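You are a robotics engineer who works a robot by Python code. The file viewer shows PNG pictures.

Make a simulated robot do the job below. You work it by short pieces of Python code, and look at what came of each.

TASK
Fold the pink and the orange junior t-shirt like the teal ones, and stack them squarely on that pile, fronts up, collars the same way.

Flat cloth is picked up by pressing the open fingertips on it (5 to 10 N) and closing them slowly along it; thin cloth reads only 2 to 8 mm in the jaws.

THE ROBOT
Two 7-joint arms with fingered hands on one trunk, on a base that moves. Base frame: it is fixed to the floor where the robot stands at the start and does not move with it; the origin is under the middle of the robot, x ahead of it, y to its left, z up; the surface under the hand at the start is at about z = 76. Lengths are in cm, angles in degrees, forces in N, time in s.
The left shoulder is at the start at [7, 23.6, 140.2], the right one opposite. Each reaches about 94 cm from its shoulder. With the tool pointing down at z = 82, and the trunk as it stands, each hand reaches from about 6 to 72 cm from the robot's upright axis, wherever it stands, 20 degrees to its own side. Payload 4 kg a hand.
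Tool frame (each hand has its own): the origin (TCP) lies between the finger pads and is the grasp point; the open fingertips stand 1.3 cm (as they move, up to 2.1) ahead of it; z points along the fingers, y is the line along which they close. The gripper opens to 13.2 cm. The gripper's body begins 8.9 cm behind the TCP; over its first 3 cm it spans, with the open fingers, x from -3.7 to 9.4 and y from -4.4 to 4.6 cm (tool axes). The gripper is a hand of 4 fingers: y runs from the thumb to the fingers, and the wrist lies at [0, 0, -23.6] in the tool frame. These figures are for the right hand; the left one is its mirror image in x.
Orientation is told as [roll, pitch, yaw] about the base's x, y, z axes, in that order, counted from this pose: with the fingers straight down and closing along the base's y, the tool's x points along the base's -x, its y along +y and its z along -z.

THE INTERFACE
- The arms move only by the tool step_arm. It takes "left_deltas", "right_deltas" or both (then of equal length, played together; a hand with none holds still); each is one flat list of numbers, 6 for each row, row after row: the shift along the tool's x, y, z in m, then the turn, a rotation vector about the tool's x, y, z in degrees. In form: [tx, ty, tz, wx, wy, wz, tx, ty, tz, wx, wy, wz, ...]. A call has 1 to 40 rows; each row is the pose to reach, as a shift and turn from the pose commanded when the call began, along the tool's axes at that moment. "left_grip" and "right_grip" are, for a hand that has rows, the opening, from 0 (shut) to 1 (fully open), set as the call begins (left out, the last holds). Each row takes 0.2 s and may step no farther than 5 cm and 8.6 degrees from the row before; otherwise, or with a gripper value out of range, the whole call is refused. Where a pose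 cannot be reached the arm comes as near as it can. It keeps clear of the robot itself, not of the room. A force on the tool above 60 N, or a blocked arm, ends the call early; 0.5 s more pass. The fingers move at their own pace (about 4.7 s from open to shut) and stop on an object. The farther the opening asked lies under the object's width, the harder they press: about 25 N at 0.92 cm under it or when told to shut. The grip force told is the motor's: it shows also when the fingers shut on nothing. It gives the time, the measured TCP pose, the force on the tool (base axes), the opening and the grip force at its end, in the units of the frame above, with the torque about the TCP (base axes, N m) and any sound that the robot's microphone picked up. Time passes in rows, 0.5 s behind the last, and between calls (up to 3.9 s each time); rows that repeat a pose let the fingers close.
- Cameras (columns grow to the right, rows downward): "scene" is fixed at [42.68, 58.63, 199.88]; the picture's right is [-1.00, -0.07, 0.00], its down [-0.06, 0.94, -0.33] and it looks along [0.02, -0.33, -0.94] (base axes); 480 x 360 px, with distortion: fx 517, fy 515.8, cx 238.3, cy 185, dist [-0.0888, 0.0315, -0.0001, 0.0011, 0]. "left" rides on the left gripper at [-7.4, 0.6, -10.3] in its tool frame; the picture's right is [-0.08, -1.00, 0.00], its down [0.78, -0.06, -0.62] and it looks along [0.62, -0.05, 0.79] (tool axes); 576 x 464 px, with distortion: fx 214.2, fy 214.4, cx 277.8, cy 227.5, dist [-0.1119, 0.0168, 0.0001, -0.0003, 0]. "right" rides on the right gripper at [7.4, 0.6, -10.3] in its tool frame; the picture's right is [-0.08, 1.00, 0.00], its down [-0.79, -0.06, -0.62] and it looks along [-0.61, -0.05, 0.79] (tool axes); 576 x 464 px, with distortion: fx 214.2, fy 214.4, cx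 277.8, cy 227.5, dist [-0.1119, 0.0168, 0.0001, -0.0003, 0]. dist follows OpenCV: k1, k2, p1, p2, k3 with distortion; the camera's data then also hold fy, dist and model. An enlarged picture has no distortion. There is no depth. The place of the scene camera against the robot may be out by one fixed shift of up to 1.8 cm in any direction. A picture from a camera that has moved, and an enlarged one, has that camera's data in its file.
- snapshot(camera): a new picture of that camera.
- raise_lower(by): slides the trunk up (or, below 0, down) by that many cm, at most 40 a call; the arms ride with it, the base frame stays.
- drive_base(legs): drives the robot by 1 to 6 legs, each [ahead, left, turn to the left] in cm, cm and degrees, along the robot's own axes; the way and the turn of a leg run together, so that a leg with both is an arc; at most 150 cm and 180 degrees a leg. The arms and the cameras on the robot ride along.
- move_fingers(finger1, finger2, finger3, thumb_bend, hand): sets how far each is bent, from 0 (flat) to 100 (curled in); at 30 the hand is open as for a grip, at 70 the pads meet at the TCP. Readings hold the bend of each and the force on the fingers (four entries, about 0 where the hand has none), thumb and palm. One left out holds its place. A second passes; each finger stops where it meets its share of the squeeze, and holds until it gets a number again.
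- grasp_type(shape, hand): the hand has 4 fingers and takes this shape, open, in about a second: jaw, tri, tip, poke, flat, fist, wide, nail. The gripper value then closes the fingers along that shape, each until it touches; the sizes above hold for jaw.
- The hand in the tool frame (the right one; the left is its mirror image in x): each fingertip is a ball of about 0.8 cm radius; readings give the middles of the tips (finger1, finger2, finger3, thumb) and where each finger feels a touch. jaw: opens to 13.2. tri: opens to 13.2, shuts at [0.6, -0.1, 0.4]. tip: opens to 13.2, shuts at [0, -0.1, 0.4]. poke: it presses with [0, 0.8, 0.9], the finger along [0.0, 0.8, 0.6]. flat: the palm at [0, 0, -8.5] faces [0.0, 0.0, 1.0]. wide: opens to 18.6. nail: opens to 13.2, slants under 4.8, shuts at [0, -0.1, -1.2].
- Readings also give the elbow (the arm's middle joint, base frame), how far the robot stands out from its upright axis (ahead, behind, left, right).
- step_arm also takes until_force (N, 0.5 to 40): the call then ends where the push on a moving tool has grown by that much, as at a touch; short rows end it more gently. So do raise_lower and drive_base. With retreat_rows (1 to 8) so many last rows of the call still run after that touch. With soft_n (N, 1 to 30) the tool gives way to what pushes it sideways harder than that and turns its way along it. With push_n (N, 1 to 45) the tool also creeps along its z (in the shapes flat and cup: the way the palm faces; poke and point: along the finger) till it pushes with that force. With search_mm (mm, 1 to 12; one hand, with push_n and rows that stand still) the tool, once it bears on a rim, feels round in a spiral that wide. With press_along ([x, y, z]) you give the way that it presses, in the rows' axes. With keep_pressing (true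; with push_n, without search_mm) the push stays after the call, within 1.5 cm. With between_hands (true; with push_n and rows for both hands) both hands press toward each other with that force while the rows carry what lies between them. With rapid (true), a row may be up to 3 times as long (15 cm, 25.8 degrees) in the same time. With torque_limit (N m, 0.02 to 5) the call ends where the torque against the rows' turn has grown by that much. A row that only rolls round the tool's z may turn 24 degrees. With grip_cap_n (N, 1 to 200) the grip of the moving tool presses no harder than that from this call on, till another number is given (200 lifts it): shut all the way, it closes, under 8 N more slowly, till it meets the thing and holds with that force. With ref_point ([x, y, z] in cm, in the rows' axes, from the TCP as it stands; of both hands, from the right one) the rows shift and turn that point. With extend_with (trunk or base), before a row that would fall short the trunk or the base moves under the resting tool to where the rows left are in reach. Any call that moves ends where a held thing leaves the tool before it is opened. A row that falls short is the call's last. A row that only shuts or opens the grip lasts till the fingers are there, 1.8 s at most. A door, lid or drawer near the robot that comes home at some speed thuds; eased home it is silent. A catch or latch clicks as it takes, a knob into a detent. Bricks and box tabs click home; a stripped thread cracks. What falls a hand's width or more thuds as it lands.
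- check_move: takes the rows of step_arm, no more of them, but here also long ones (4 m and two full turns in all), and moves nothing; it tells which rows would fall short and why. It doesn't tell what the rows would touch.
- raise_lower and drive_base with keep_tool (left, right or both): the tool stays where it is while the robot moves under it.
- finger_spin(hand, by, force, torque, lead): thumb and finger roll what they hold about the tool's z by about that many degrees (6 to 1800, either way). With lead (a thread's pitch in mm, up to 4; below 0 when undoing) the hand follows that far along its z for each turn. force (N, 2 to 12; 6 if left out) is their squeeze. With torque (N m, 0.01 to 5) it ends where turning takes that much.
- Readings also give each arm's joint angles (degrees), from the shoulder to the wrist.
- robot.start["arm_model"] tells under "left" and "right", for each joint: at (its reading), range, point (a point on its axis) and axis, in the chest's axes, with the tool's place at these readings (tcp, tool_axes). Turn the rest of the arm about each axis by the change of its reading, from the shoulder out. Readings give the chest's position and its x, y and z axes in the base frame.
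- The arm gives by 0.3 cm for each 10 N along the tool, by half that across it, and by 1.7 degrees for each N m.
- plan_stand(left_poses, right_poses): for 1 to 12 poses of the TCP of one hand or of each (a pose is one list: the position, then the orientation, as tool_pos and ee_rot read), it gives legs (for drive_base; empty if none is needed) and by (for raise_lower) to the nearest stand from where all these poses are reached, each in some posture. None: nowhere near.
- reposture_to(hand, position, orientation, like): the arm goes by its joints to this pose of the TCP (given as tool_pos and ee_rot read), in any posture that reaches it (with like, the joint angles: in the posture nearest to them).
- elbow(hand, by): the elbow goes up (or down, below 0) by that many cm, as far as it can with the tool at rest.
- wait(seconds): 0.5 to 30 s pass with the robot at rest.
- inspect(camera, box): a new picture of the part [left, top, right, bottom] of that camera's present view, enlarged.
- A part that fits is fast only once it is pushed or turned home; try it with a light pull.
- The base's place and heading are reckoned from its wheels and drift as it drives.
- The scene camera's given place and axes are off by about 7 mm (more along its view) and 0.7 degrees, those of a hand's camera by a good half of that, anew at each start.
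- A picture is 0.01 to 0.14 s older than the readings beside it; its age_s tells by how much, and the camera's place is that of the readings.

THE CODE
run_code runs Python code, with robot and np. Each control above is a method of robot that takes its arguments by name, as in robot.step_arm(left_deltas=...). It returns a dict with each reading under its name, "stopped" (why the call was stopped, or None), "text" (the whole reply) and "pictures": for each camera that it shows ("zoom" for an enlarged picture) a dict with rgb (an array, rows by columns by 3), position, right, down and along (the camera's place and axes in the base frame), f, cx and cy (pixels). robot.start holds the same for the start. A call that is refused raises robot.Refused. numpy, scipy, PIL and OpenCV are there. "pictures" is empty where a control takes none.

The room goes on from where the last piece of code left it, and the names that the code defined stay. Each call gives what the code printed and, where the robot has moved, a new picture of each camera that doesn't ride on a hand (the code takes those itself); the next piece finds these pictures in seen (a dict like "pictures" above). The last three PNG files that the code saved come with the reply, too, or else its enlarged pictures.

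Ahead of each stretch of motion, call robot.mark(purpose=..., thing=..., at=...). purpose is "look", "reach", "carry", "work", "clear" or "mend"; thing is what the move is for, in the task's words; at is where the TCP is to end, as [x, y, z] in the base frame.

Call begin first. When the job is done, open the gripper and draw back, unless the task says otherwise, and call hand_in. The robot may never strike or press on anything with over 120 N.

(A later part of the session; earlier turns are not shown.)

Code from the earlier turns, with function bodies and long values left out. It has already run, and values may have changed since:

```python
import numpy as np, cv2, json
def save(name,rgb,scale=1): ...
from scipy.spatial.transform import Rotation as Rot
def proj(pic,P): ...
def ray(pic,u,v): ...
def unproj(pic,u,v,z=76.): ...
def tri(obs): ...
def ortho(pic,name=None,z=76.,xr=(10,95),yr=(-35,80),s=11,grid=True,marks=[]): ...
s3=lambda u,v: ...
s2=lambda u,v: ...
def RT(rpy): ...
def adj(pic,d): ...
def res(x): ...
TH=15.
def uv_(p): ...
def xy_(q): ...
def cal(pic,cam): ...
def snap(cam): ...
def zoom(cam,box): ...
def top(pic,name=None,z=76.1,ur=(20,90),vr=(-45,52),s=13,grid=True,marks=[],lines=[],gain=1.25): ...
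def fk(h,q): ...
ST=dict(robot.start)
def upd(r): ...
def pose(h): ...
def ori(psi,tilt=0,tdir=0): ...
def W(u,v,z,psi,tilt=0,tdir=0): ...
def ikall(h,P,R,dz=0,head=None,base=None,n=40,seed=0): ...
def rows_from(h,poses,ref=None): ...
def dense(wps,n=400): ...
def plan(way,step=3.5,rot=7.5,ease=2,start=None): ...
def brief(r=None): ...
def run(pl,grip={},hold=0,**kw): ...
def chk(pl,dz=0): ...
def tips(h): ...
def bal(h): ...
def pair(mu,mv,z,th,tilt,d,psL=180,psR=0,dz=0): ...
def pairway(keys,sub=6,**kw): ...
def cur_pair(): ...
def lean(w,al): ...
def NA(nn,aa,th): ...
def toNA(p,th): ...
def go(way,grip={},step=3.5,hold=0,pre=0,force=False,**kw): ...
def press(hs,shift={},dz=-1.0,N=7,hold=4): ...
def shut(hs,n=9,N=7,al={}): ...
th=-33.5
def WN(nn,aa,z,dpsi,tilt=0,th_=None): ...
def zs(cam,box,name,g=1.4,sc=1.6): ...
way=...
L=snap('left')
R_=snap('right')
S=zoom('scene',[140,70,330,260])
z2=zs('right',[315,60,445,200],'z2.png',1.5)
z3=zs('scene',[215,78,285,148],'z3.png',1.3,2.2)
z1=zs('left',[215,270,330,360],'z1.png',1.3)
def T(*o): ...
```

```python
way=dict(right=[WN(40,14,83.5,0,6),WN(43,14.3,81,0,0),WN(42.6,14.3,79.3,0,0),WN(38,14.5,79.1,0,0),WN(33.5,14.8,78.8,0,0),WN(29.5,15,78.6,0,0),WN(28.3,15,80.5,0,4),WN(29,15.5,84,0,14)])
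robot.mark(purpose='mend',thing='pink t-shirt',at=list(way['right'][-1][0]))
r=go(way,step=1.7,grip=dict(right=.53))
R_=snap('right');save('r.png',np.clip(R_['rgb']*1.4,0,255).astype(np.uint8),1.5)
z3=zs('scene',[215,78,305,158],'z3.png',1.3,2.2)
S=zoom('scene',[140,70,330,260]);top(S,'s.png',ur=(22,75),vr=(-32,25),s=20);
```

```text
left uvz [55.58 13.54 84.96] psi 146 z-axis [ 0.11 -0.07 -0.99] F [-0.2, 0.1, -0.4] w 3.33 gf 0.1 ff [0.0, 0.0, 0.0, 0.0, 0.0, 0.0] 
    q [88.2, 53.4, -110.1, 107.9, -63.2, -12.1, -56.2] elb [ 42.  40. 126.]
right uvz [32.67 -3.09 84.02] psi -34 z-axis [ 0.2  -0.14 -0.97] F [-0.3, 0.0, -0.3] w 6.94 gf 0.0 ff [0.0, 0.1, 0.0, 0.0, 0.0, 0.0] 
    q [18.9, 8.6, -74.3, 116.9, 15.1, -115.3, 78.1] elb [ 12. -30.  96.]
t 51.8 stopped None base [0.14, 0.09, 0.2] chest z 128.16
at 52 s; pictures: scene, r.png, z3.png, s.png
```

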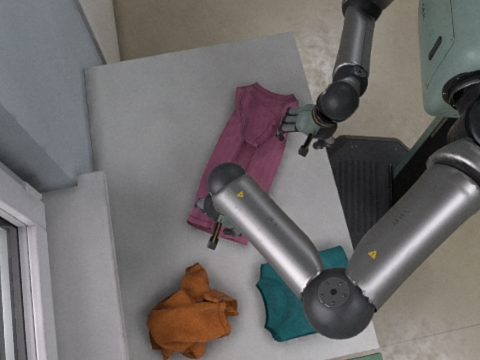

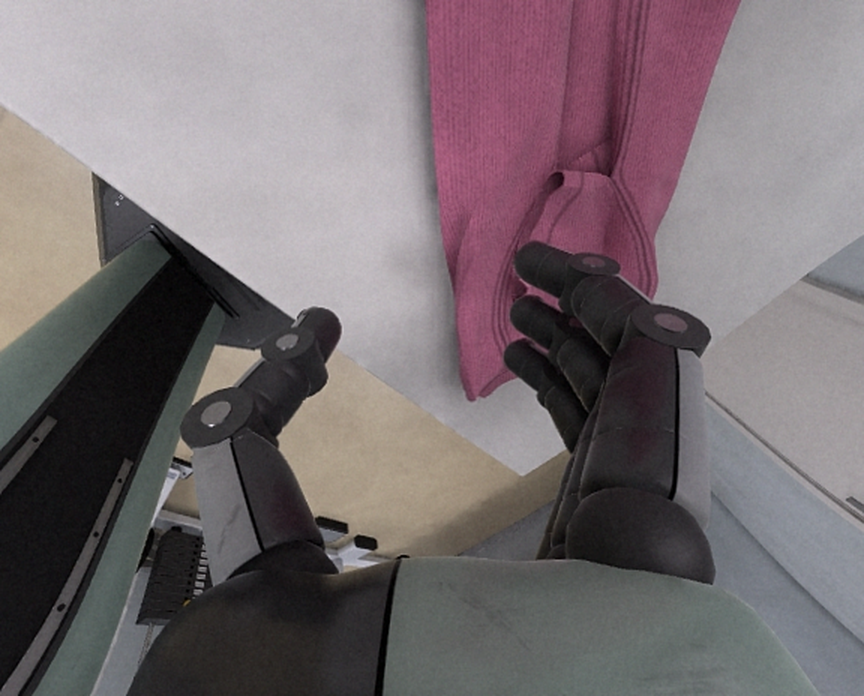

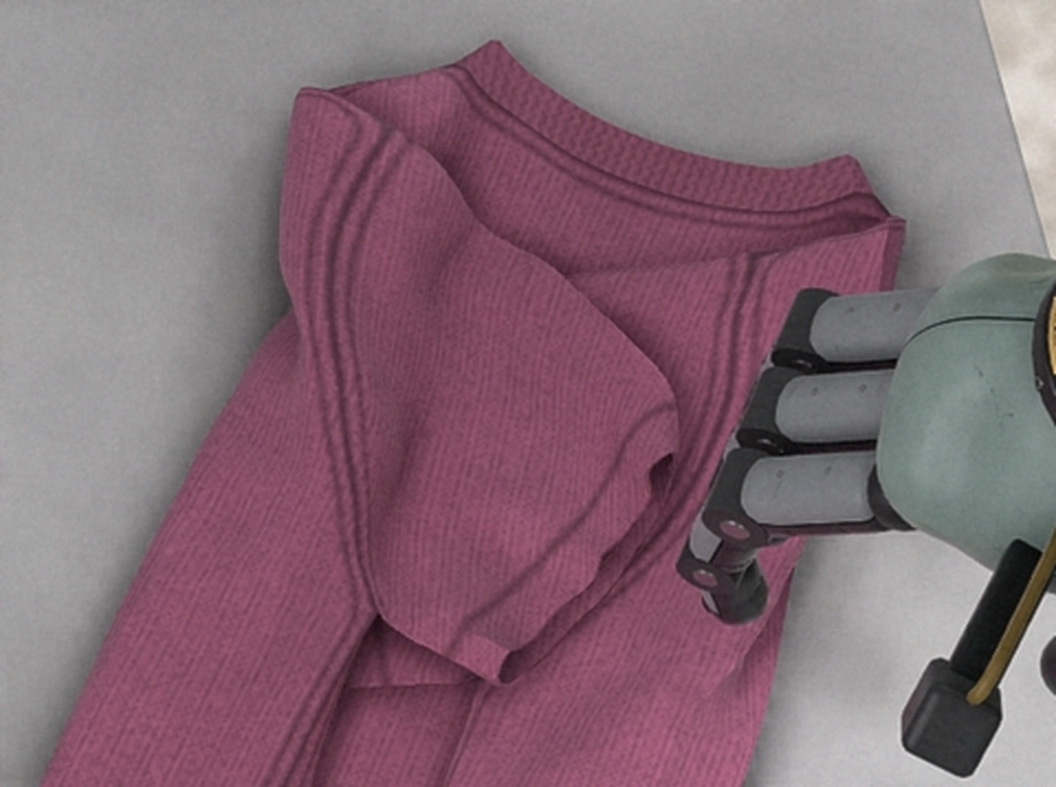

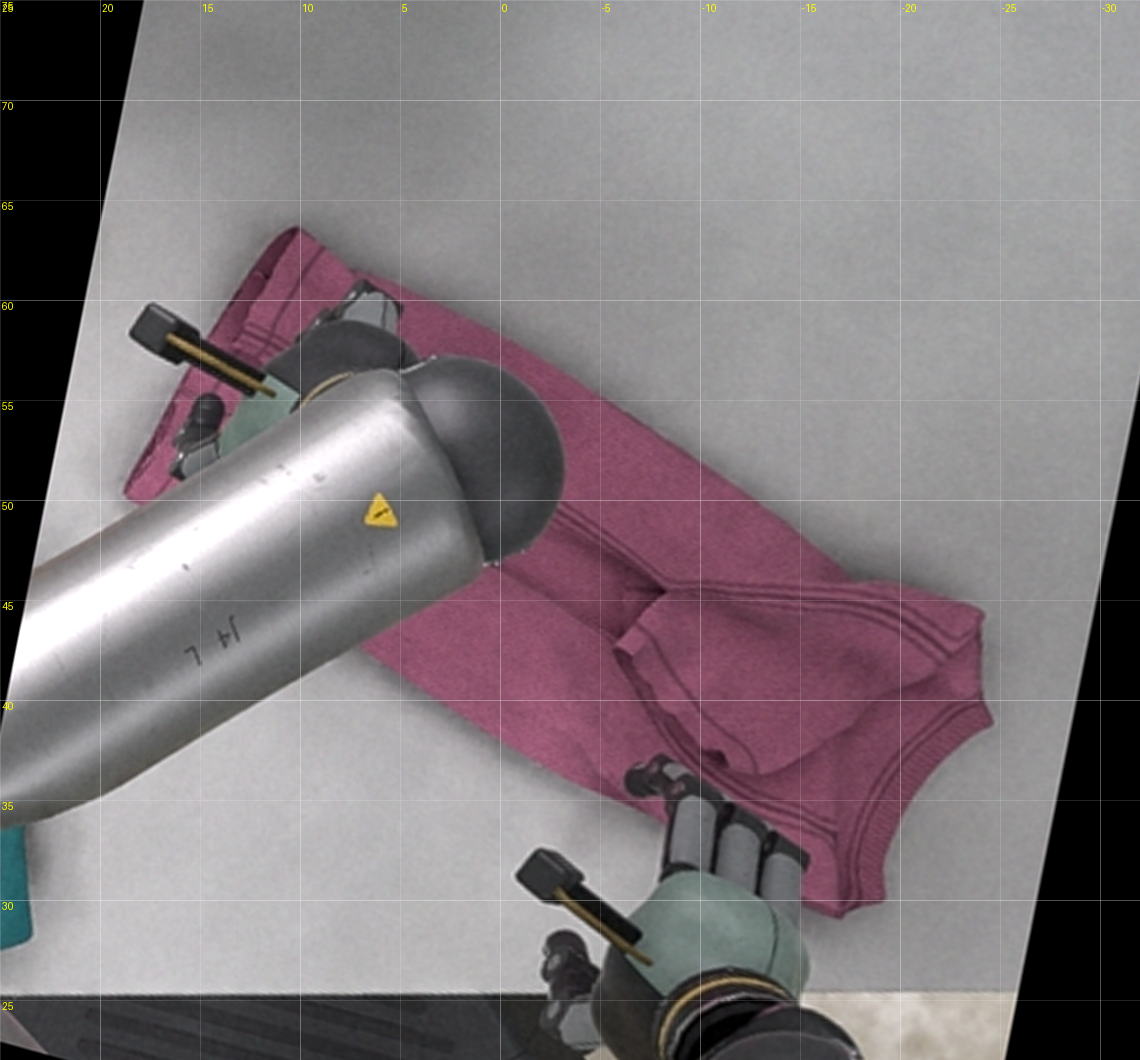

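```python
th=-30.
def side(w,be): return (w[0],w[1]@Rot.from_euler('y',be,degrees=True).as_matrix())
def virt(w,dh,sh=(0,0),dz=0):
    b=np.r_[ST['robot x, y, heading'][:2],0];Rz=Rot.from_euler('z',-dh,degrees=True).as_matrix()
    return (Rz@(w[0]-b-xy_([sh[0],sh[1],dz]))+b,Rz@w[1])
def vchk(way,dh=0,sh=(0,0),dz=0):
    a={h+'_deltas':rows_from(h,[virt(w,dh,sh,dz) for w in p]) for h,p in way.items()}
    t=robot.check_move(**a)['text'];print(dh,sh,dz,'|',' / '.join(l for l in t.split('\n') if 'fingertips' not in l))
def duo(mu,mv,z,ta,tilt,d,out,psL=180,psR=180,alL=0,alR=0):
    """two hands side by side, facing table direction ta; wrists leaned apart by out"""
    t=np.radians(ta);av=np.array([-np.sin(t),np.cos(t)]);m=np.array([mu,mv]);o={}
    for h,s,ps,al in(('left',1,psL,alL),('right',-1,psR,alR)):
        R=ori(ta+ps,out,ta-90*s); a=np.radians(TH+ta)
        R=Rot.from_rotvec(np.array([np.sin(a),-np.cos(a),0])*np.radians(tilt)).as_matrix()@R
        o[h]=lean((xy_([*(m+s*av*d/2),z]),R),al)
    return o
def duoway(keys,**kw):
    way=dict(left=[],right=[])
    for k in keys:
        p=duo(*k,**kw)
        for h in way: way[h].append(p[h])
    return way
for out in(6,10,14):
  keys=[[*NA(42.15,38.5,th),82,60,0,14,out],[*NA(42.15,38.5,th),77.6,60,0,11.6,out],[*NA(42.15,32,th),89,60,10,11.6,out],[*NA(42.15,20,th),93,60,20,11.6,out],[*NA(42.15,10,th),88,60,30,11.6,out],[*NA(42.15,3,th),79.5,60,30,11.6,out]]
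  print('out',out)
  for dh,sh in((30,(0,0)),(35,(-1,-8))):
    vchk(duoway(keys,psR=0),dh,sh)
```

```text
out 6
30 (0, 0) 0 | left hand would fall short: row 4, 5, 6 (row 4: the arm would meet the other arm; short by 7.2 cm and 6.0 degrees; no clear posture reaches the last pose from here; it does with the base 0.0 cm ahead and -20.0 to the left and the trunk moved by 15.0; with extend_with the robot looks for a place from which the rows are in reach) / right hand would fall short: row 4, 5, 6 (row 4: joint 6 at its end (1 is at the shoulder); short by 12.8 cm and 11.0 degrees; another posture of the arm reaches the last pose; with extend_with the robot looks for a place from which the rows are in reach)
35 (-1, -8) 0 | left hand would fall short: row 4, 5, 6 (row 4: the arm would meet the other arm; short by 1.5 cm and 1.0 degrees; no clear posture reaches the last pose from here; it does with the base 0.0 cm ahead and -10.0 to the left and the trunk moved by 15.0; with extend_with the robot looks for a place from which the rows are in reach) / right hand would fall short: row 1, 4, 5 (row 1: the arm would meet the robot's body; short by 12.6 cm and 22.0 degrees; another posture of the arm reaches the last pose; with extend_with the robot looks for a place from which the rows are in reach)
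out 10
30 (0, 0) 0 | left hand would fall short: row 4, 5, 6 (row 4: the arm would meet the other arm; short by 7.1 cm and 6.0 degrees; no clear posture reaches the last pose from here; it does with the base 0.0 cm ahead and -20.0 to the left and the trunk moved by 15.0; with extend_with the robot looks for a place from which the rows are in reach) / right hand would fall short: row 1, 3, 4, 5, 6 (row 1: the arm would meet the robot's body; short by 12.1 cm and 25.0 degrees; another posture of the arm reaches the last pose; with extend_with the robot looks for a place from which the rows are in reach)
35 (-1, -8) 0 | left hand would fall short: row 4, 5, 6 (row 4: the arm would meet the other arm; short by 2.5 cm and 2.0 degrees; no clear posture reaches the last pose from here; it does with the base 0.0 cm ahead and -10.0 to the left and the trunk moved by 15.0; with extend_with the robot looks for a place from which the rows are in reach) / right hand would fall short: row 1, 4, 5, 6 (row 1: the arm would meet the robot's body; short by 15.0 cm and 27.0 degrees; another posture of the arm reaches the last pose; with extend_with the robot looks for a place from which the rows are in reach)
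out 14
30 (0, 0) 0 | left hand would fall short: row 4, 5, 6 (row 4: the arm would meet the other arm; short by 7.1 cm and 6.0 degrees; no clear posture reaches the last pose from here; it does with the base 0.0 cm ahead and -20.0 to the left and the trunk moved by 15.0; with extend_with the robot looks for a place from which the rows are in reach) / right hand would fall short: row 1, 3, 4, 5, 6 (row 1: the arm would meet the robot's body; short by 14.2 cm and 29.0 degrees; another posture of the arm reaches the last pose; with extend_with the robot looks for a place from which the rows are in reach)
35 (-1, -8) 0 | left hand would fall short: row 4, 5, 6 (row 4: the arm would meet the other arm; short by 2.8 cm and 2.0 degrees; no clear posture reaches the last pose from here; it does with the base 0.0 cm ahead and -10.0 to the left and the trunk moved by 15.0; it does with the tool turned by [-20.0, -17.0, -15.0] degrees about the base axes; with extend_with the robot looks for a place from which the rows are in reach) / right hand would fall short: row 1, 3, 4, 5, 6 (row 1: the arm would meet the robot's body; short by 15.9 cm and 30.0 degrees; another posture of the arm reaches the last pose; with extend_with the robot looks for a place from which the rows are in reach)
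at 52 s; pictures: scene
```

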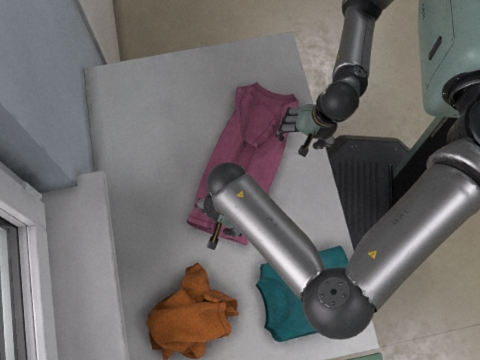

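```python
import re,time
def vshort(way,dh=0,sh=(0,0),dz=0):
    a={h+'_deltas':rows_from(h,[virt(w,dh,sh,dz) for w in p]) for h,p in way.items()}
    t=robot.check_move(**a)['text']
    return 'OK' if 'every row is in reach' in t else ' / '.join(re.sub(r'hand would fall short: ','',l.split(';')[0])+';'+l.split(';')[1] for l in t.split('\n') if 'fall short' in l)
out=7
keys=[[*NA(42.15,36,th),83,60,10,16,out],[*NA(42.15,38.5,th),77.6,60,0,11.6,out],[*NA(42.15,32,th),88,60,18,11.6,out],[*NA(42.15,20,th),92,60,30,11.6,out],[*NA(42.15,10,th),88,60,33,11.6,out],[*NA(42.15,3,th),79.5,60,30,11.6,out],[*NA(42.15,2,th),79.5,60,3,12,out],[*NA(42.15,17,th),78.5,60,0,12,out]]
t0=time.time()
for dh in(35,45,55):
  for sh in((-2,-12),(-2,-20)):
    for dz in(0,8):
        print(dh,sh,dz,vshort(duoway(keys,psR=0),dh,sh,dz))
print(time.time()-t0)
```

```text
35 (-2, -12) 0 left row 5, 6, 7 (row 5: joint 2, 5 at its end (1 is at the shoulder); short by 7.0 cm and 2.0 degrees / right row 1, 2, 3 (row 1: the arm would meet the robot's body; short by 13.6 cm and 24.0 degrees
35 (-2, -12) 8 left row 1, 5, 6, 7 (row 1: the arm would meet the other arm; short by 1.1 cm and 3.0 degrees / right row 1, 2 (row 1: the arm would meet the robot's body; short by 13.8 cm and 23.0 degrees
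35 (-2, -20) 0 left row 3, 4, 5, 6, 7 (row 3: the arm would meet the other arm; short by 1.0 cm and 1.0 degrees / right row 1, 2, 3, 5 (row 1: the arm would meet the robot's body; short by 17.7 cm and 30.0 degrees
35 (-2, -20) 8 left row 3, 4, 5, 6, 7 (row 3: the arm would meet the other arm; short by 1.8 cm and 3.0 degrees / right row 1, 2, 3, 6, 8 (row 1: the arm would meet the robot's body; short by 17.8 cm and 29.0 degrees
45 (-2, -12) 0 left row 4, 5, 6, 7 (row 4: joint 2, 5 at its end (1 is at the shoulder); short by 0.5 cm and 1.0 degrees / right row 3, 5, 6 (row 3: the arm would meet the robot's body; short by 3.1 cm and 4.0 degrees
45 (-2, -12) 8 left row 2, 6, 7, 8 (row 2: the arm would meet the other arm; short by 4.8 cm and 8.0 degrees / right row 1, 2, 3 (row 1: the arm would meet the robot's body; short by 8.6 cm and 11.0 degrees
45 (-2, -20) 0 left row 5, 6, 7 (row 5: joint 2, 5 at its end (1 is at the shoulder); short by 3.8 cm and 2.0 degrees / right row 1 (row 1: the arm would meet the robot's body; short by 12.9 cm and 17.0 degrees
45 (-2, -20) 8 left row 3, 5, 6, 7 (row 3: the arm would meet the other arm; short by 3.4 cm and 5.0 degrees / right row 1, 2, 3, 6 (row 1: the arm would meet the robot's body; short by 13.4 cm and 18.0 degrees
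55 (-2, -12) 0 left row 4, 5, 6, 7, 8 (row 4: joint 2, 5 at its end (1 is at the shoulder); short by 4.3 cm and 4.0 degrees / right row 4, 5, 6, 7 (row 4: the arm would meet the robot's body; short by 2.4 cm and 2.0 degrees
55 (-2, -12) 8 left row 2, 4, 5, 6, 7, 8 (row 2: joint 2 at its end (1 is at the shoulder); short by 2.1 cm and 3.0 degrees / right row 3, 4 (row 3: the arm would meet the robot's body; short by 2.5 cm and 4.0 degrees
55 (-2, -20) 0 left row 5, 6, 7 (row 5: joint 2, 5 at its end (1 is at the shoulder); short by 7.9 cm and 3.0 degrees / right row 4, 6 (row 4: the arm would meet the robot's body; short by 12.5 cm and 12.0 degrees
55 (-2, -20) 8 left row 2, 5 (row 2: the arm would meet the robot's body; short by 0.4 cm and 1.0 degrees / right row 4, 5, 6 (row 4: the arm would meet the robot's body; short by 11.6 cm and 11.0 degrees
10.029871940612793
at 52 s; pictures: scene
```

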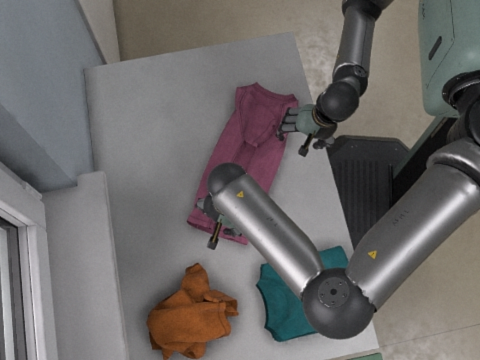

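```python
def mirror(w):
    b=np.r_[ST['robot x, y, heading'][:2],0];Rh=Rot.from_euler('z',ST['robot x, y, heading'][2],degrees=True).as_matrix()
    M=Rh@np.diag([1,-1,1.])@Rh.T
    return (M@(w[0]-b)+b,M@w[1]@np.diag([-1,1,1.]))
def one(ws):
    park=(np.array([35,-55,90.]),pose('right')[1])
    a=dict(left_deltas=rows_from('left',[pose('left')]+ws),right_deltas=rows_from('right',[park]*(len(ws)+1)))
    t=robot.check_move(**a)['text']
    l=[l for l in t.split('\n') if l.startswith('left hand would fall short')]
    return 'OK' if not l else re.sub(r'left hand would fall short: | \(1 is at the shoulder\)','',';'.join(l[0].split(';')[:2]))
out=6
keys=[[*NA(42.15,36,th),83,60,5,16,out],[*NA(42.15,38.5,th),77.6,60,0,11.6,out],[*NA(42.15,32,th),88,60,10,11.6,out],[*NA(42.15,20,th),92,60,18,11.6,out],[*NA(42.15,10,th),88,60,25,11.6,out],[*NA(42.15,3,th),79.5,60,25,11.6,out],[*NA(42.15,-1,th),79.5,60,0,12,out],[*NA(42.15,17,th),78.5,60,0,12,out]]
wy=duoway(keys)
for dh in(25,35,45):
  for sh in((-2,-6),(-2,-14),(-3,-22)):
    for dz in(0,6):
        print(dh,sh,dz,'L',one([virt(w,dh,sh,dz) for w in wy['left']]),'| R',one([mirror(virt(w,dh,sh,dz)) for w in wy['right']]))
```

```text
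25 (-2, -6) 0 L row 6, 7, 8 (row 6: joint 2, 5 at its end; short by 2.3 cm and 2.0 degrees | R row 3 (row 3: joint 3 at its end; short by 2.1 cm and 2.0 degrees
25 (-2, -6) 6 L row 6, 7, 8 (row 6: joint 2, 5 at its end; short by 2.4 cm and 2.0 degrees | R row 3 (row 3: joint 3 at its end; short by 4.7 cm and 4.0 degrees
25 (-2, -14) 0 L row 7 (row 7: joint 2, 5 at its end; short by 4.7 cm and 0.0 degrees | R row 2, 3, 4 (row 2: joint 2, 3 at its end; short by 1.0 cm and 1.0 degrees
25 (-2, -14) 6 L row 7 (row 7: the arm would meet the robot's body; short by 4.3 cm and 0.0 degrees | R row 2, 3, 4 (row 2: joint 2, 3 at its end; short by 3.3 cm and 3.0 degrees
25 (-3, -22) 0 L OK | R row 2, 3, 4 (row 2: joint 2, 3 at its end; short by 7.8 cm and 5.0 degrees
25 (-3, -22) 6 L OK | R row 2, 3, 4 (row 2: joint 2, 3 at its end; short by 9.7 cm and 6.0 degrees
35 (-2, -6) 0 L row 6, 7, 8 (row 6: joint 2, 5 at its end; short by 6.1 cm and 4.0 degrees | R OK
35 (-2, -6) 6 L row 6, 7, 8 (row 6: joint 2, 5 at its end; short by 6.1 cm and 4.0 degrees | R OK
35 (-2, -14) 0 L row 7, 8 (row 7: joint 2, 5 at its end; short by 11.2 cm and 1.0 degrees | R row 3 (row 3: joint 3 at its end; short by 2.4 cm and 2.0 degrees
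35 (-2, -14) 6 L row 7, 8 (row 7: joint 2, 5 at its end; short by 11.1 cm and 1.0 degrees | R row 3 (row 3: joint 3 at its end; short by 4.8 cm and 4.0 degrees
35 (-3, -22) 0 L OK | R row 2, 3, 4 (row 2: joint 3 at its end; short by 2.7 cm and 2.0 degrees
35 (-3, -22) 6 L OK | R row 2, 3, 4 (row 2: joint 3 at its end; short by 4.7 cm and 3.0 degrees
45 (-2, -6) 0 L row 6, 7, 8, 9 (row 6: joint 2, 5 at its end; short by 10.8 cm and 8.0 degrees | R OK
45 (-2, -6) 6 L row 6, 7, 8, 9 (row 6: joint 2, 5 at its end; short by 10.7 cm and 7.0 degrees | R OK
45 (-2, -14) 0 L row 6, 7, 8 (row 6: joint 2, 5 at its end; short by 3.8 cm and 3.0 degrees | R OK
45 (-2, -14) 6 L row 6, 7, 8 (row 6: joint 2, 5 at its end; short by 3.7 cm and 3.0 degrees | R OK
45 (-3, -22) 0 L row 7 (row 7: joint 2, 5 at its end; short by 5.0 cm and 1.0 degrees | R row 3 (row 3: joint 3 at its end; short by 4.1 cm and 4.0 degrees
45 (-3, -22) 6 L row 7 (row 7: the arm would meet the robot's body; short by 6.0 cm and 0.0 degrees | R row 3, 4 (row 3: joint 3 at its end; short by 6.1 cm and 5.0 degrees
at 52 s; pictures: scene
```

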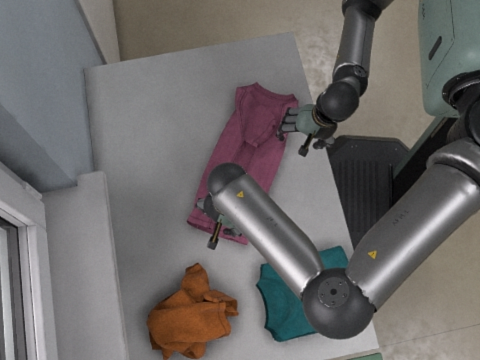

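```python
keys=[[*NA(42.15,36,th),82,60,5,16,out],[*NA(42.15,38.5,th),77.6,60,0,11.6,out],[*NA(42.15,32,th),88,60,15,11.6,out],[*NA(42.15,20,th),92,60,20,11.6,out],[*NA(42.15,10,th),88,60,22,11.6,out],[*NA(42.15,3,th),79.5,60,20,11.6,out],[*NA(42.15,-1,th),79.5,60,0,12,out],[*NA(42.15,17,th),78.5,60,0,12,out]]
wy=duoway(keys)
for dh in(25,32,40):
  for sh in((-2,-16),(-2,-21),(-2,-26)):
    for dz in(-6,-12):
        print(dh,sh,dz,'L',one([virt(w,dh,sh,dz) for w in wy['left']]),'| R',one([mirror(virt(w,dh,sh,dz)) for w in wy['right']]))
```

```text
25 (-2, -16) -6 L OK | R row 2, 3, 4 (row 2: joint 2, 3 at its end; short by 1.1 cm and 1.0 degrees
25 (-2, -16) -12 L OK | R row 3 (row 3: joint 2, 3 at its end; short by 5.3 cm and 6.0 degrees
25 (-2, -21) -6 L OK | R row 2, 3, 4 (row 2: joint 2, 3 at its end; short by 5.1 cm and 3.0 degrees
25 (-2, -21) -12 L OK | R row 2, 3, 4 (row 2: joint 2, 3 at its end; short by 4.2 cm and 3.0 degrees
25 (-2, -26) -6 L OK | R row 2, 3, 4 (row 2: joint 2, 3 at its end; short by 9.4 cm and 6.0 degrees
25 (-2, -26) -12 L OK | R row 2, 3, 4 (row 2: joint 2, 3 at its end; short by 8.7 cm and 6.0 degrees
32 (-2, -16) -6 L row 7 (row 7: joint 2, 5 at its end; short by 0.9 cm and 0.0 degrees | R row 3 (row 3: joint 3 at its end; short by 3.2 cm and 3.0 degrees
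32 (-2, -16) -12 L row 7 (row 7: the arm would meet the robot's body; short by 2.1 cm and 0.0 degrees | R row 3 (row 3: joint 3 at its end; short by 1.9 cm and 2.0 degrees
32 (-2, -21) -6 L OK | R row 2, 3, 4 (row 2: joint 2, 3 at its end; short by 1.3 cm and 1.0 degrees
32 (-2, -21) -12 L OK | R row 3 (row 3: joint 2, 3 at its end; short by 5.6 cm and 6.0 degrees
32 (-2, -26) -6 L OK | R row 2, 3, 4 (row 2: joint 2, 3 at its end; short by 5.1 cm and 3.0 degrees
32 (-2, -26) -12 L OK | R row 2, 3, 4 (row 2: joint 2, 3 at its end; short by 4.3 cm and 2.0 degrees
40 (-2, -16) -6 L row 7, 8 (row 7: joint 2, 5 at its end; short by 7.5 cm and 1.0 degrees | R OK
40 (-2, -16) -12 L row 7, 8 (row 7: the arm would meet the robot's body; short by 8.4 cm and 1.0 degrees | R OK
40 (-2, -21) -6 L OK | R row 3 (row 3: joint 3 at its end; short by 2.9 cm and 3.0 degrees
40 (-2, -21) -12 L OK | R row 3 (row 3: joint 3 at its end; short by 1.9 cm and 2.0 degrees
40 (-2, -26) -6 L OK | R row 2, 3, 4 (row 2: joint 3 at its end; short by 1.2 cm and 1.0 degrees
40 (-2, -26) -12 L OK | R row 3 (row 3: joint 3 at its end; short by 5.6 cm and 6.0 degrees
at 52 s; pictures: scene
```

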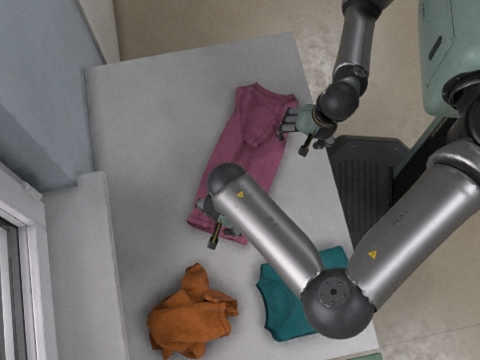

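```python
out=4
kA=[[*NA(42.15,36,th),82,60,5,16,out],[*NA(42.15,38.3,th),77.6,60,-5,11.6,out],[*NA(42.15,34,th),86,60,5,11.6,out],[*NA(42.15,27,th),91,60,12,11.6,out]]
kB=[[*NA(42.15,27,th),91,60,12,11.6,out],[*NA(42.15,14,th),90,60,20,11.6,out],[*NA(42.15,8,th),86,60,25,11.6,out],[*NA(42.15,3,th),79.5,60,25,11.6,out],[*NA(42.15,-3,th),79.5,60,0,12,out],[*NA(42.15,17,th),78.5,60,-12,12,out]]
for dh,sh in((35,(0,-4)),(35,(0,-7)),(30,(0,-3))):
    wy=duoway(kA);print('A',dh,sh,'L',one([virt(w,dh,sh) for w in wy['left']]),'| R',one([mirror(virt(w,dh,sh)) for w in wy['right']]))
    for m in(12,16):
        s2_=(sh[0]-.5*m,sh[1]-.866*m)
        wy=duoway(kB);print('  B',s2_,'L',one([virt(w,dh,s2_) for w in wy['left']]),'| R',one([mirror(virt(w,dh,s2_)) for w in wy['right']]))
tg=virt(duo(*NA(42.15,38.3,th),84,60,0,12,out)['right'],35,(0,-4))
sols=ikall('right',*tg,n=40)
for q,e in sols[::3]: print(q.round(0),e.round(0))
```

```text
A 35 (0, -4) L OK | R OK
  B (-6.0, -14.392) L row 4, 5, 6 (row 4: joint 2, 5 at its end; short by 1.3 cm and 1.0 degrees | R OK
  B (-8.0, -17.856) L row 5 (row 5: joint 2, 5 at its end; short by 4.2 cm and 1.0 degrees | R OK
A 35 (0, -7) L OK | R OK
  B (-6.0, -17.392) L row 5, 6 (row 5: joint 2, 5 at its end; short by 5.3 cm and 1.0 degrees | R OK
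  B (-8.0, -20.856) L OK | R OK
A 30 (0, -3) L OK | R OK
  B (-6.0, -13.392) L row 5, 6 (row 5: joint 2, 5 at its end; short by 8.2 cm and 0.0 degrees | R OK
  B (-8.0, -16.856) L row 5 (row 5: joint 2, 5 at its end; short by 1.1 cm and 0.0 degrees | R OK
[  33.   -9.  -11.   71.    6. -107.  148.] [ 28. -17. 101.]
[  34.   -8.  -15.   70.   17. -107.  140.] [ 28. -18. 101.]
[  34.  -12.   -0.   70.  -24. -107.  170.] [ 28. -16. 102.]
[  37.  -15.    9.   65.  -47. -109. -172.] [ 29. -15. 103.]
[ 74.  10. -81.  49. -84. -12. -93.] [ 40. -26. 119.]
[  82.   10. -103.   55.  -74.    6.  -84.] [ 41. -27. 123.]
[  88.    9. -116.   59.  -65.   15.  -77.] [ 42. -26. 126.]
at 52 s; pictures: scene
```

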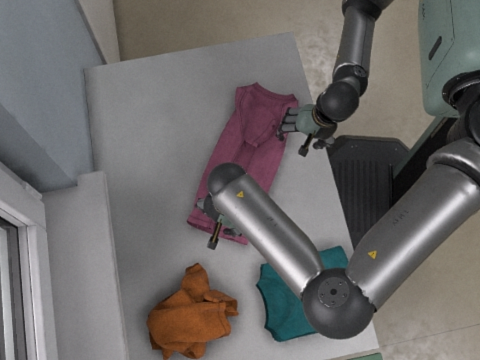

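```python
def base_uv(): b=ST['robot x, y, heading']; return np.r_[uv_(b[:2]),b[2]-TH]
def drive_to(u,v,h,**kw):
    b=ST['robot x, y, heading'];d=xy_([u,v])-np.array(b[:2]);dh=h+TH-b[2]
    a=np.radians(b[2]+dh/2);k=1 if abs(dh)<1e-3 else np.radians(dh/2)/np.sin(np.radians(dh/2))
    leg=[float(k*(d[0]*np.cos(a)+d[1]*np.sin(a))),float(k*(-d[0]*np.sin(a)+d[1]*np.cos(a))),float(dh)]
    r=upd(robot.drive_base(legs=[leg],**kw));print('leg',np.round(leg,1),'base uvh',base_uv());brief();return r
robot.mark(purpose='reach',thing='pink t-shirt',at=list(xy_([*NA(48,38.3,th),78.5])))
drive_to(-1,-7,17)
tg=duo(*NA(42.15,37.5,th),85,60,0,13,out)['right']
sols=ikall('right',*tg,n=40);q1=min([s[0] for s in sols],key=lambda q:np.abs(q-[88,12,-116,62,-66,12,-77]).sum());print(q1)
q0=np.array(ST['right_joint angles']);C=np.array(ST['chest axes']).T;c0=np.array(ST['chest position'])
for t in np.linspace(0,1,9):
    p,R,pts,_=fk('right',q0+(q1-q0)*t);print(uv_(C@p+c0).round(0),uv_((C@R)[:,2]),uv_(C@pts[3]+c0).round(0))
S=zoom('scene',[140,70,330,260]);top(S,'s.png',ur=(22,75),vr=(-32,25),s=20);
```

```text
leg [-1.3 -7.1 31.8] base uvh [-0.93 -7.03 17.1 ]
left uvz [38.49 34.19 84.98] psi 179 z-axis [ 0.13 -0.   -0.99] F [-0.2, -0.4, -0.5] w 3.33 gf 0.0 ff [0.0, 0.0, 0.0, 0.1, 0.0, 0.0] 
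    q [88.2, 53.4, -110.1, 107.9, -63.1, -12.1, -56.2] elb [ 13.  49. 126.]
right uvz [28.1   7.86 84.01] psi -1 z-axis [ 0.24 -0.01 -0.97] F [-0.3, -0.2, 0.0] w 6.94 gf 0.0 ff [0.0, 0.0, 0.0, 0.0, 0.0, 0.0] 
    q [18.8, 8.6, -74.2, 116.9, 15.2, -115.3, 78.0] elb [ 25. -26.  95.]
t 54.1 stopped None base [0.92, -7.03, 32.1] chest z 128.16
[  88.06   -1.88 -120.01   44.9   -65.82   23.19  -80.85]
[28.  8. 84.] [ 0.24 -0.01 -0.97] [ 25. -26.  96.]
[33. 15. 83.] [ 0.44  0.19 -0.88] [ 29. -24.  98.]
[36. 22. 82.] [ 0.49  0.38 -0.78] [ 33. -22. 100.]
[38. 26. 79.] [ 0.43  0.51 -0.75] [ 36. -20. 103.]
[40. 27. 76.] [ 0.31  0.54 -0.78] [ 39. -18. 107.]
[44. 25. 74.] [ 0.2   0.46 -0.87] [ 41. -17. 111.]
[50. 20. 74.] [ 0.1   0.31 -0.95] [ 43. -15. 116.]
[56. 14. 78.] [ 0.02  0.15 -0.99] [ 44. -14. 121.]
[61.  8. 85.] [-0.06  0.04 -1.  ] [ 44. -13. 125.]
at 54 s; pictures: scene, s.png
```

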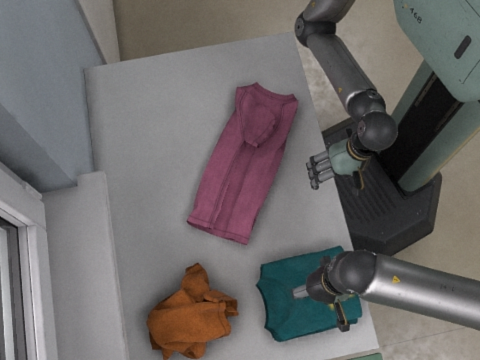

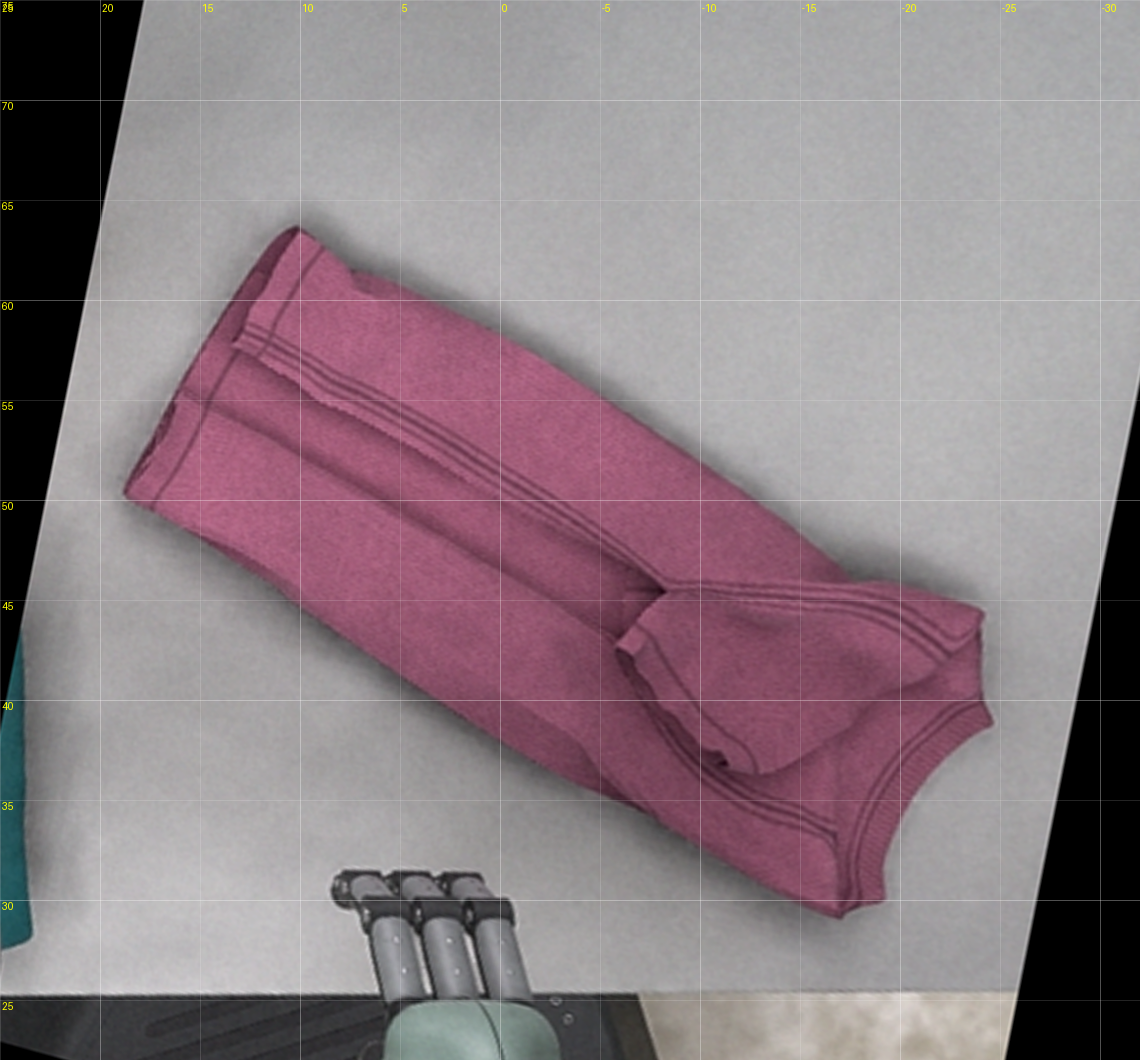

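```python
def preview(h,q1,n=11):
    q0=np.array(ST[h+'_joint angles']);C=np.array(ST['chest axes']).T;c0=np.array(ST['chest position']);o=[]
    for t in np.linspace(0,1,n):
        p,R,pts,_=fk(h,q0+(q1-q0)*t);o.append(uv_(C@p+c0))
    return np.array(o)
for (u,v,z,ps,tl) in((52,2,95,200,10),(52,0,100,180,20),(50,-2,100,150,15),(48,-4,96,150,10),(55,2,100,220,25)):
    tg=W(u,v,z,ps,tl,40);sols=ikall('right',*tg,n=30)
    for like in([88,30,-100,90,-72,-20,-20],[100,30,-120,90,-60,0,-20]):
        q1=min([s[0] for s in sols],key=lambda q:np.abs(q-like)[:6].sum());o=preview('right',q1)
        print((u,v,z,ps,tl),q1.round(0),'min z',o[:,2].min().round(1),'max v',o[:,1].max().round(1))
```

```text
(52, 2, 95, 200, 10) [ 86.  26. -89. 101. -84. -11. -18.] min z 84.2 max v 21.5
(52, 2, 95, 200, 10) [ 86.  26. -89. 101. -84. -11. -18.] min z 84.2 max v 21.5
(52, 0, 100, 180, 20) [ 88.  35. -84. 115. -84. -16.   6.] min z 84.2 max v 19.4
(52, 0, 100, 180, 20) [ 88.  35. -84. 115. -84. -16.   6.] min z 84.2 max v 19.4
(50, -2, 100, 150, 15) [ 94.  35. -91. 117. -82.  -9.  39.] min z 84.2 max v 20.2
(50, -2, 100, 150, 15) [ 94.  35. -91. 117. -82.  -9.  39.] min z 84.2 max v 20.2
(48, -4, 96, 150, 10) [ 91.  36. -94. 118. -82.  -9.  39.] min z 84.2 max v 19.5
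(48, -4, 96, 150, 10) [ 91.  36. -94. 118. -82.  -9.  39.] min z 84.2 max v 19.5
(55, 2, 100, 220, 25) [ 83.  34. -80. 111. -83. -23. -39.] min z 84.2 max v 18.5
(55, 2, 100, 220, 25) [ 83.  34. -80. 111. -83. -23. -39.] min z 84.2 max v 18.5
at 54 s; pictures: none, as the robot has not moved
```

```python
def rpy(R): return [float(x) for x in Rot.from_matrix(R@np.diag([-1,1,-1.])).as_euler('xyz',degrees=True)]
tg=W(53,2,96,205,12,40)
r=upd(robot.reposture_to(hand='right',position=[float(x) for x in tg[0]],orientation=rpy(tg[1]),like=[96,28,-105,100,-75,-2,-22]));brief()
R_=snap('right');L=snap('left');top(R_,'r.png',ur=(22,75),vr=(-32,25),s=20);top(L,'l.png',z=79.2,ur=(20,55),vr=(15,52),s=25);
```

```text
left uvz [38.52 34.17 84.97] psi 179 z-axis [ 0.13 -0.   -0.99] F [-0.2, -0.5, -0.6] w 3.33 gf 0.1 ff [0.0, 0.1, 0.0, 0.1, 0.0, 0.0] 
    q [88.1, 53.5, -110.2, 108.1, -63.0, -12.2, -56.2] elb [ 13.  49. 126.]
right uvz [53.04  2.   96.05] psi -156 z-axis [ 0.16  0.13 -0.98] F [-0.4, 0.2, -0.1] w 6.94 gf 0.1 ff [0.0, 0.0, 0.1, 0.0, 0.1, 0.1] 
    q [97.5, 26.9, -102.1, 104.7, -72.9, -5.8, -20.0] elb [ 47. -30. 132.]
t 58.3 stopped None base [0.92, -7.04, 32.1] chest z 128.23
at 58 s; pictures: scene, r.png, l.png
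```

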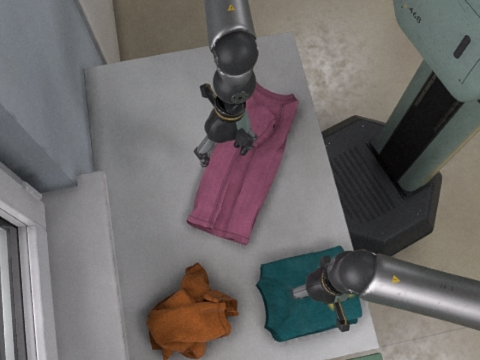

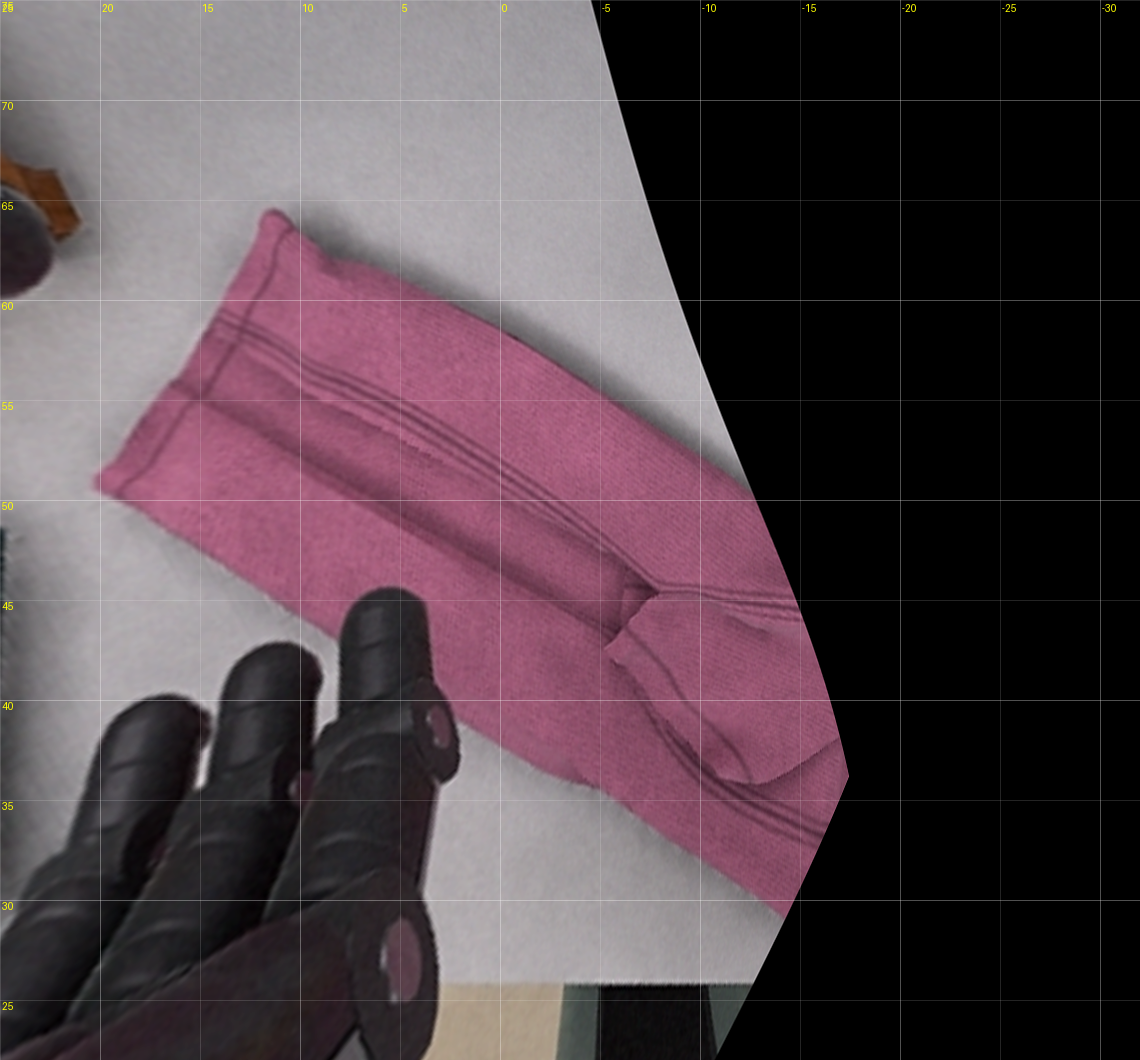

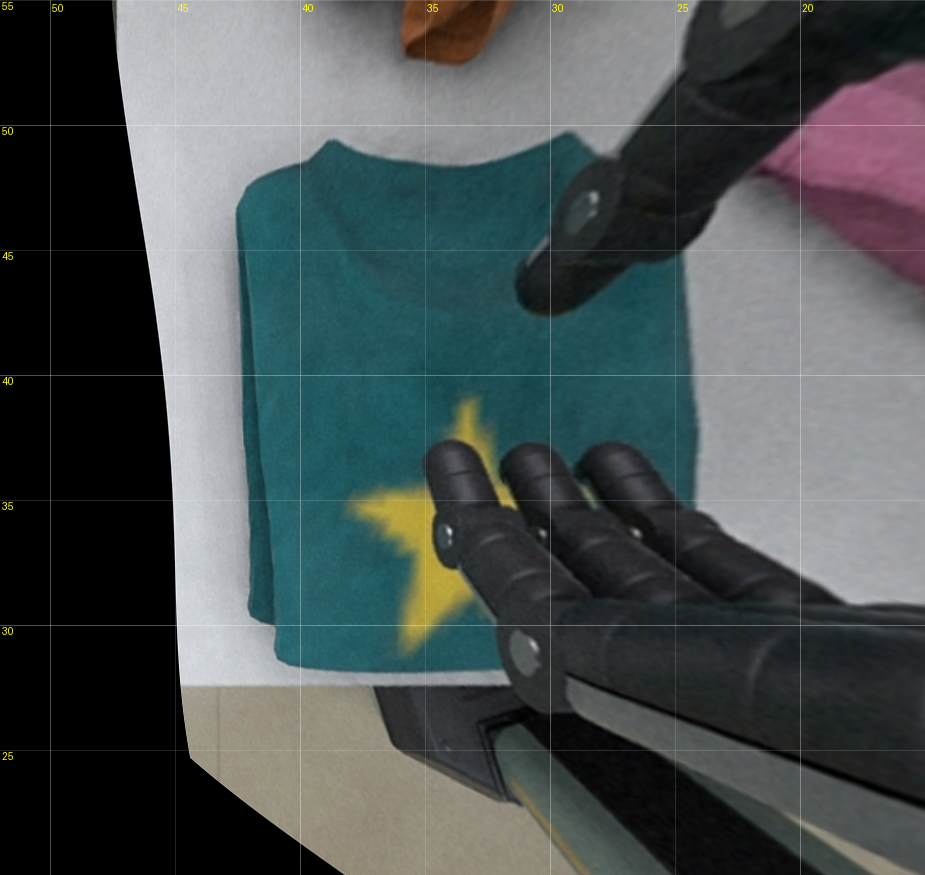

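```python
for out in(3,5,7,9):
    e=duo(*NA(42.1,38.3,th),79.6,60,-4,11.2,out)
    way=dict(left=[W(45.5,24,85,212,3,30),e['left']],right=[W(58,6.5,87,226,3,50),e['right']])
    t=vshort({h:w+[(w[-1][0]-[0,0,2.2],w[-1][1])] for h,w in way.items()});print(out,t)
    if t=='OK': break
robot.mark(purpose='reach',thing='pink t-shirt',at=list(e['right'][0]))
if t=='OK': r=go(way,grip=dict(left=.3,right=.3))
L=snap('left');R_=snap('right')
top(L,'l.png',ur=(42,68),vr=(0,26),s=30,marks=tips('left'),z=76.4)
top(R_,'r.png',ur=(45,71),vr=(-2,24),s=30,marks=tips('right'),gain=1.8,z=76.4);
```

```text
3 left row 2 (row 2: the arm would meet the other arm; short by 0.5 cm and 1.0 degrees
5 right row 3 (row 3: joint 3 at its end (1 is at the shoulder); short by 1.1 cm and 0.0 degrees
7 right row 3 (row 3: joint 3 at its end (1 is at the shoulder); short by 2.1 cm and 0.0 degrees
9 right row 3 (row 3: joint 3 at its end (1 is at the shoulder); short by 2.2 cm and 1.0 degrees
at 58 s; pictures: scene, l.png, r.png
```

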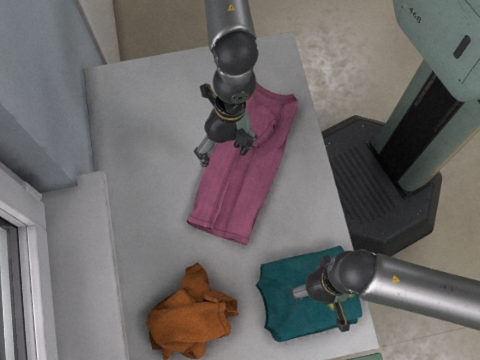

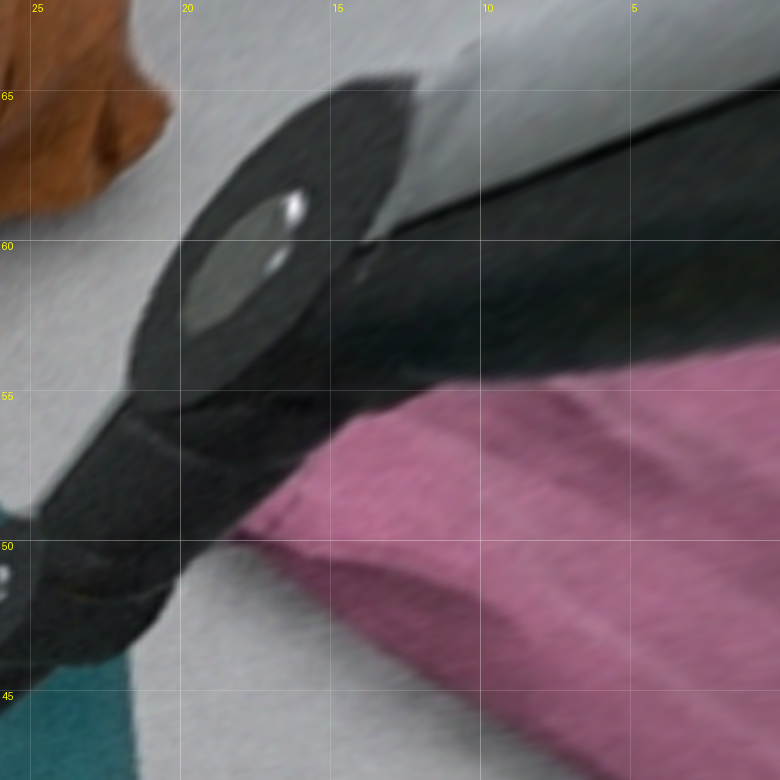

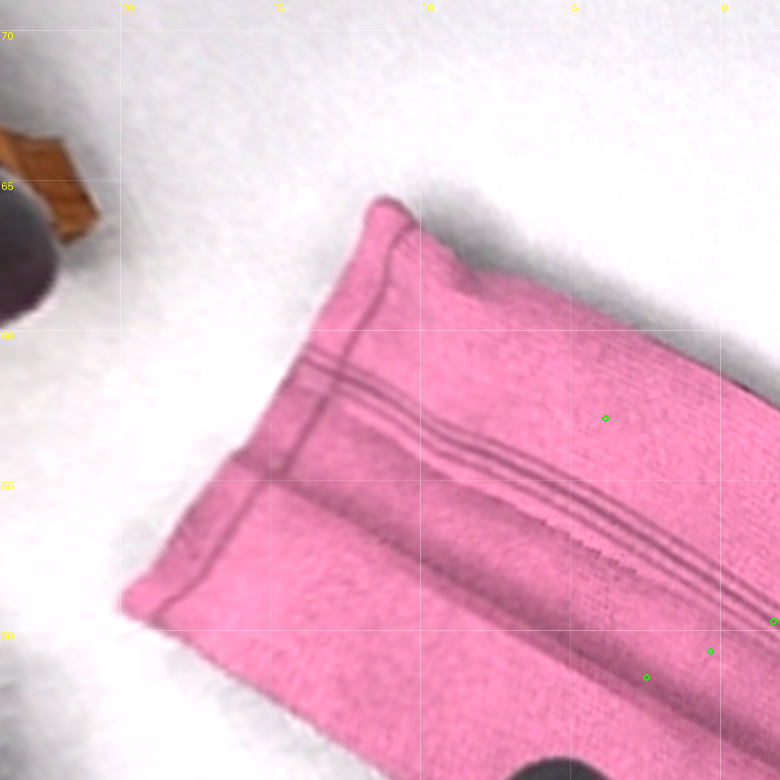

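```python
out=4.5
e=duo(*NA(42.1,38.3,th),84.6,60,-4,11.3,out)
way=dict(left=[W(45.5,24,86,212,3,30),e['left']],right=[W(58,6.5,89.5,226,3,50),e['right']])
t=vshort({h:w+[(w[-1][0]-[0,0,2.4],w[-1][1])] for h,w in way.items()});print(out,t)
if t=='OK':
    r=go(way,grip=dict(left=.3,right=.3))
    if r: upd(robot.raise_lower(by=-5));brief()
L=snap('left');R_=snap('right')
top(L,'l.png',ur=(42,68),vr=(0,26),s=30,marks=tips('left'),z=76.4)
top(R_,'r.png',ur=(45,71),vr=(-2,24),s=30,marks=tips('right'),gain=1.5,z=76.4);
```

```text
4.5 OK
left uvz [50.74 15.01 84.55] psi -120 z-axis [ 0.03 -0.1  -0.99] F [-0.4, -0.1, -0.2] w 3.87 gf 0.1 ff [0.0, 0.0, 0.1, 0.1, 0.0, 0.0] 
    q [82.2, 18.3, -100.5, 79.7, -70.5, -2.5, 13.8] elb [ 28.  35. 123.]
right uvz [60.51  9.32 84.63] psi -120 z-axis [-0.1  -0.02 -0.99] F [0.1, -0.1, 0.0] w 3.95 gf 0.0 ff [0.0, 0.0, 0.1, 0.0, 0.0, 0.0] 
    q [86.2, -10.7, -126.9, 31.8, -69.3, 32.5, -84.4] elb [ 42.  -9. 124.]
t 61.8 stopped None base [0.91, -7.04, 32.1] chest z 128.29
left uvz [50.72 15.04 79.69] psi -120 z-axis [ 0.03 -0.1  -0.99] F [-0.4, 0.1, 0.0] w 3.87 gf 0.1 ff [0.0, 0.0, 0.1, 0.0, 0.1, 0.0] 
    q [82.5, 18.4, -100.4, 79.9, -70.8, -2.4, 13.9] elb [ 28.  35. 118.]
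right uvz [60.45  9.26 79.61] psi -120 z-axis [-0.1  -0.02 -0.99] F [-0.4, -0.1, -0.1] w 3.95 gf 0.1 ff [0.1, 0.0, 0.0, 0.0, 0.0, 0.0] 
    q [86.2, -10.4, -126.0, 31.9, -69.9, 31.8, -84.9] elb [ 42.  -9. 119.]
t 63.0 stopped None base [0.92, -7.04, 32.1] chest z 123.12
at 63 s; pictures: scene, l.png, r.png
```

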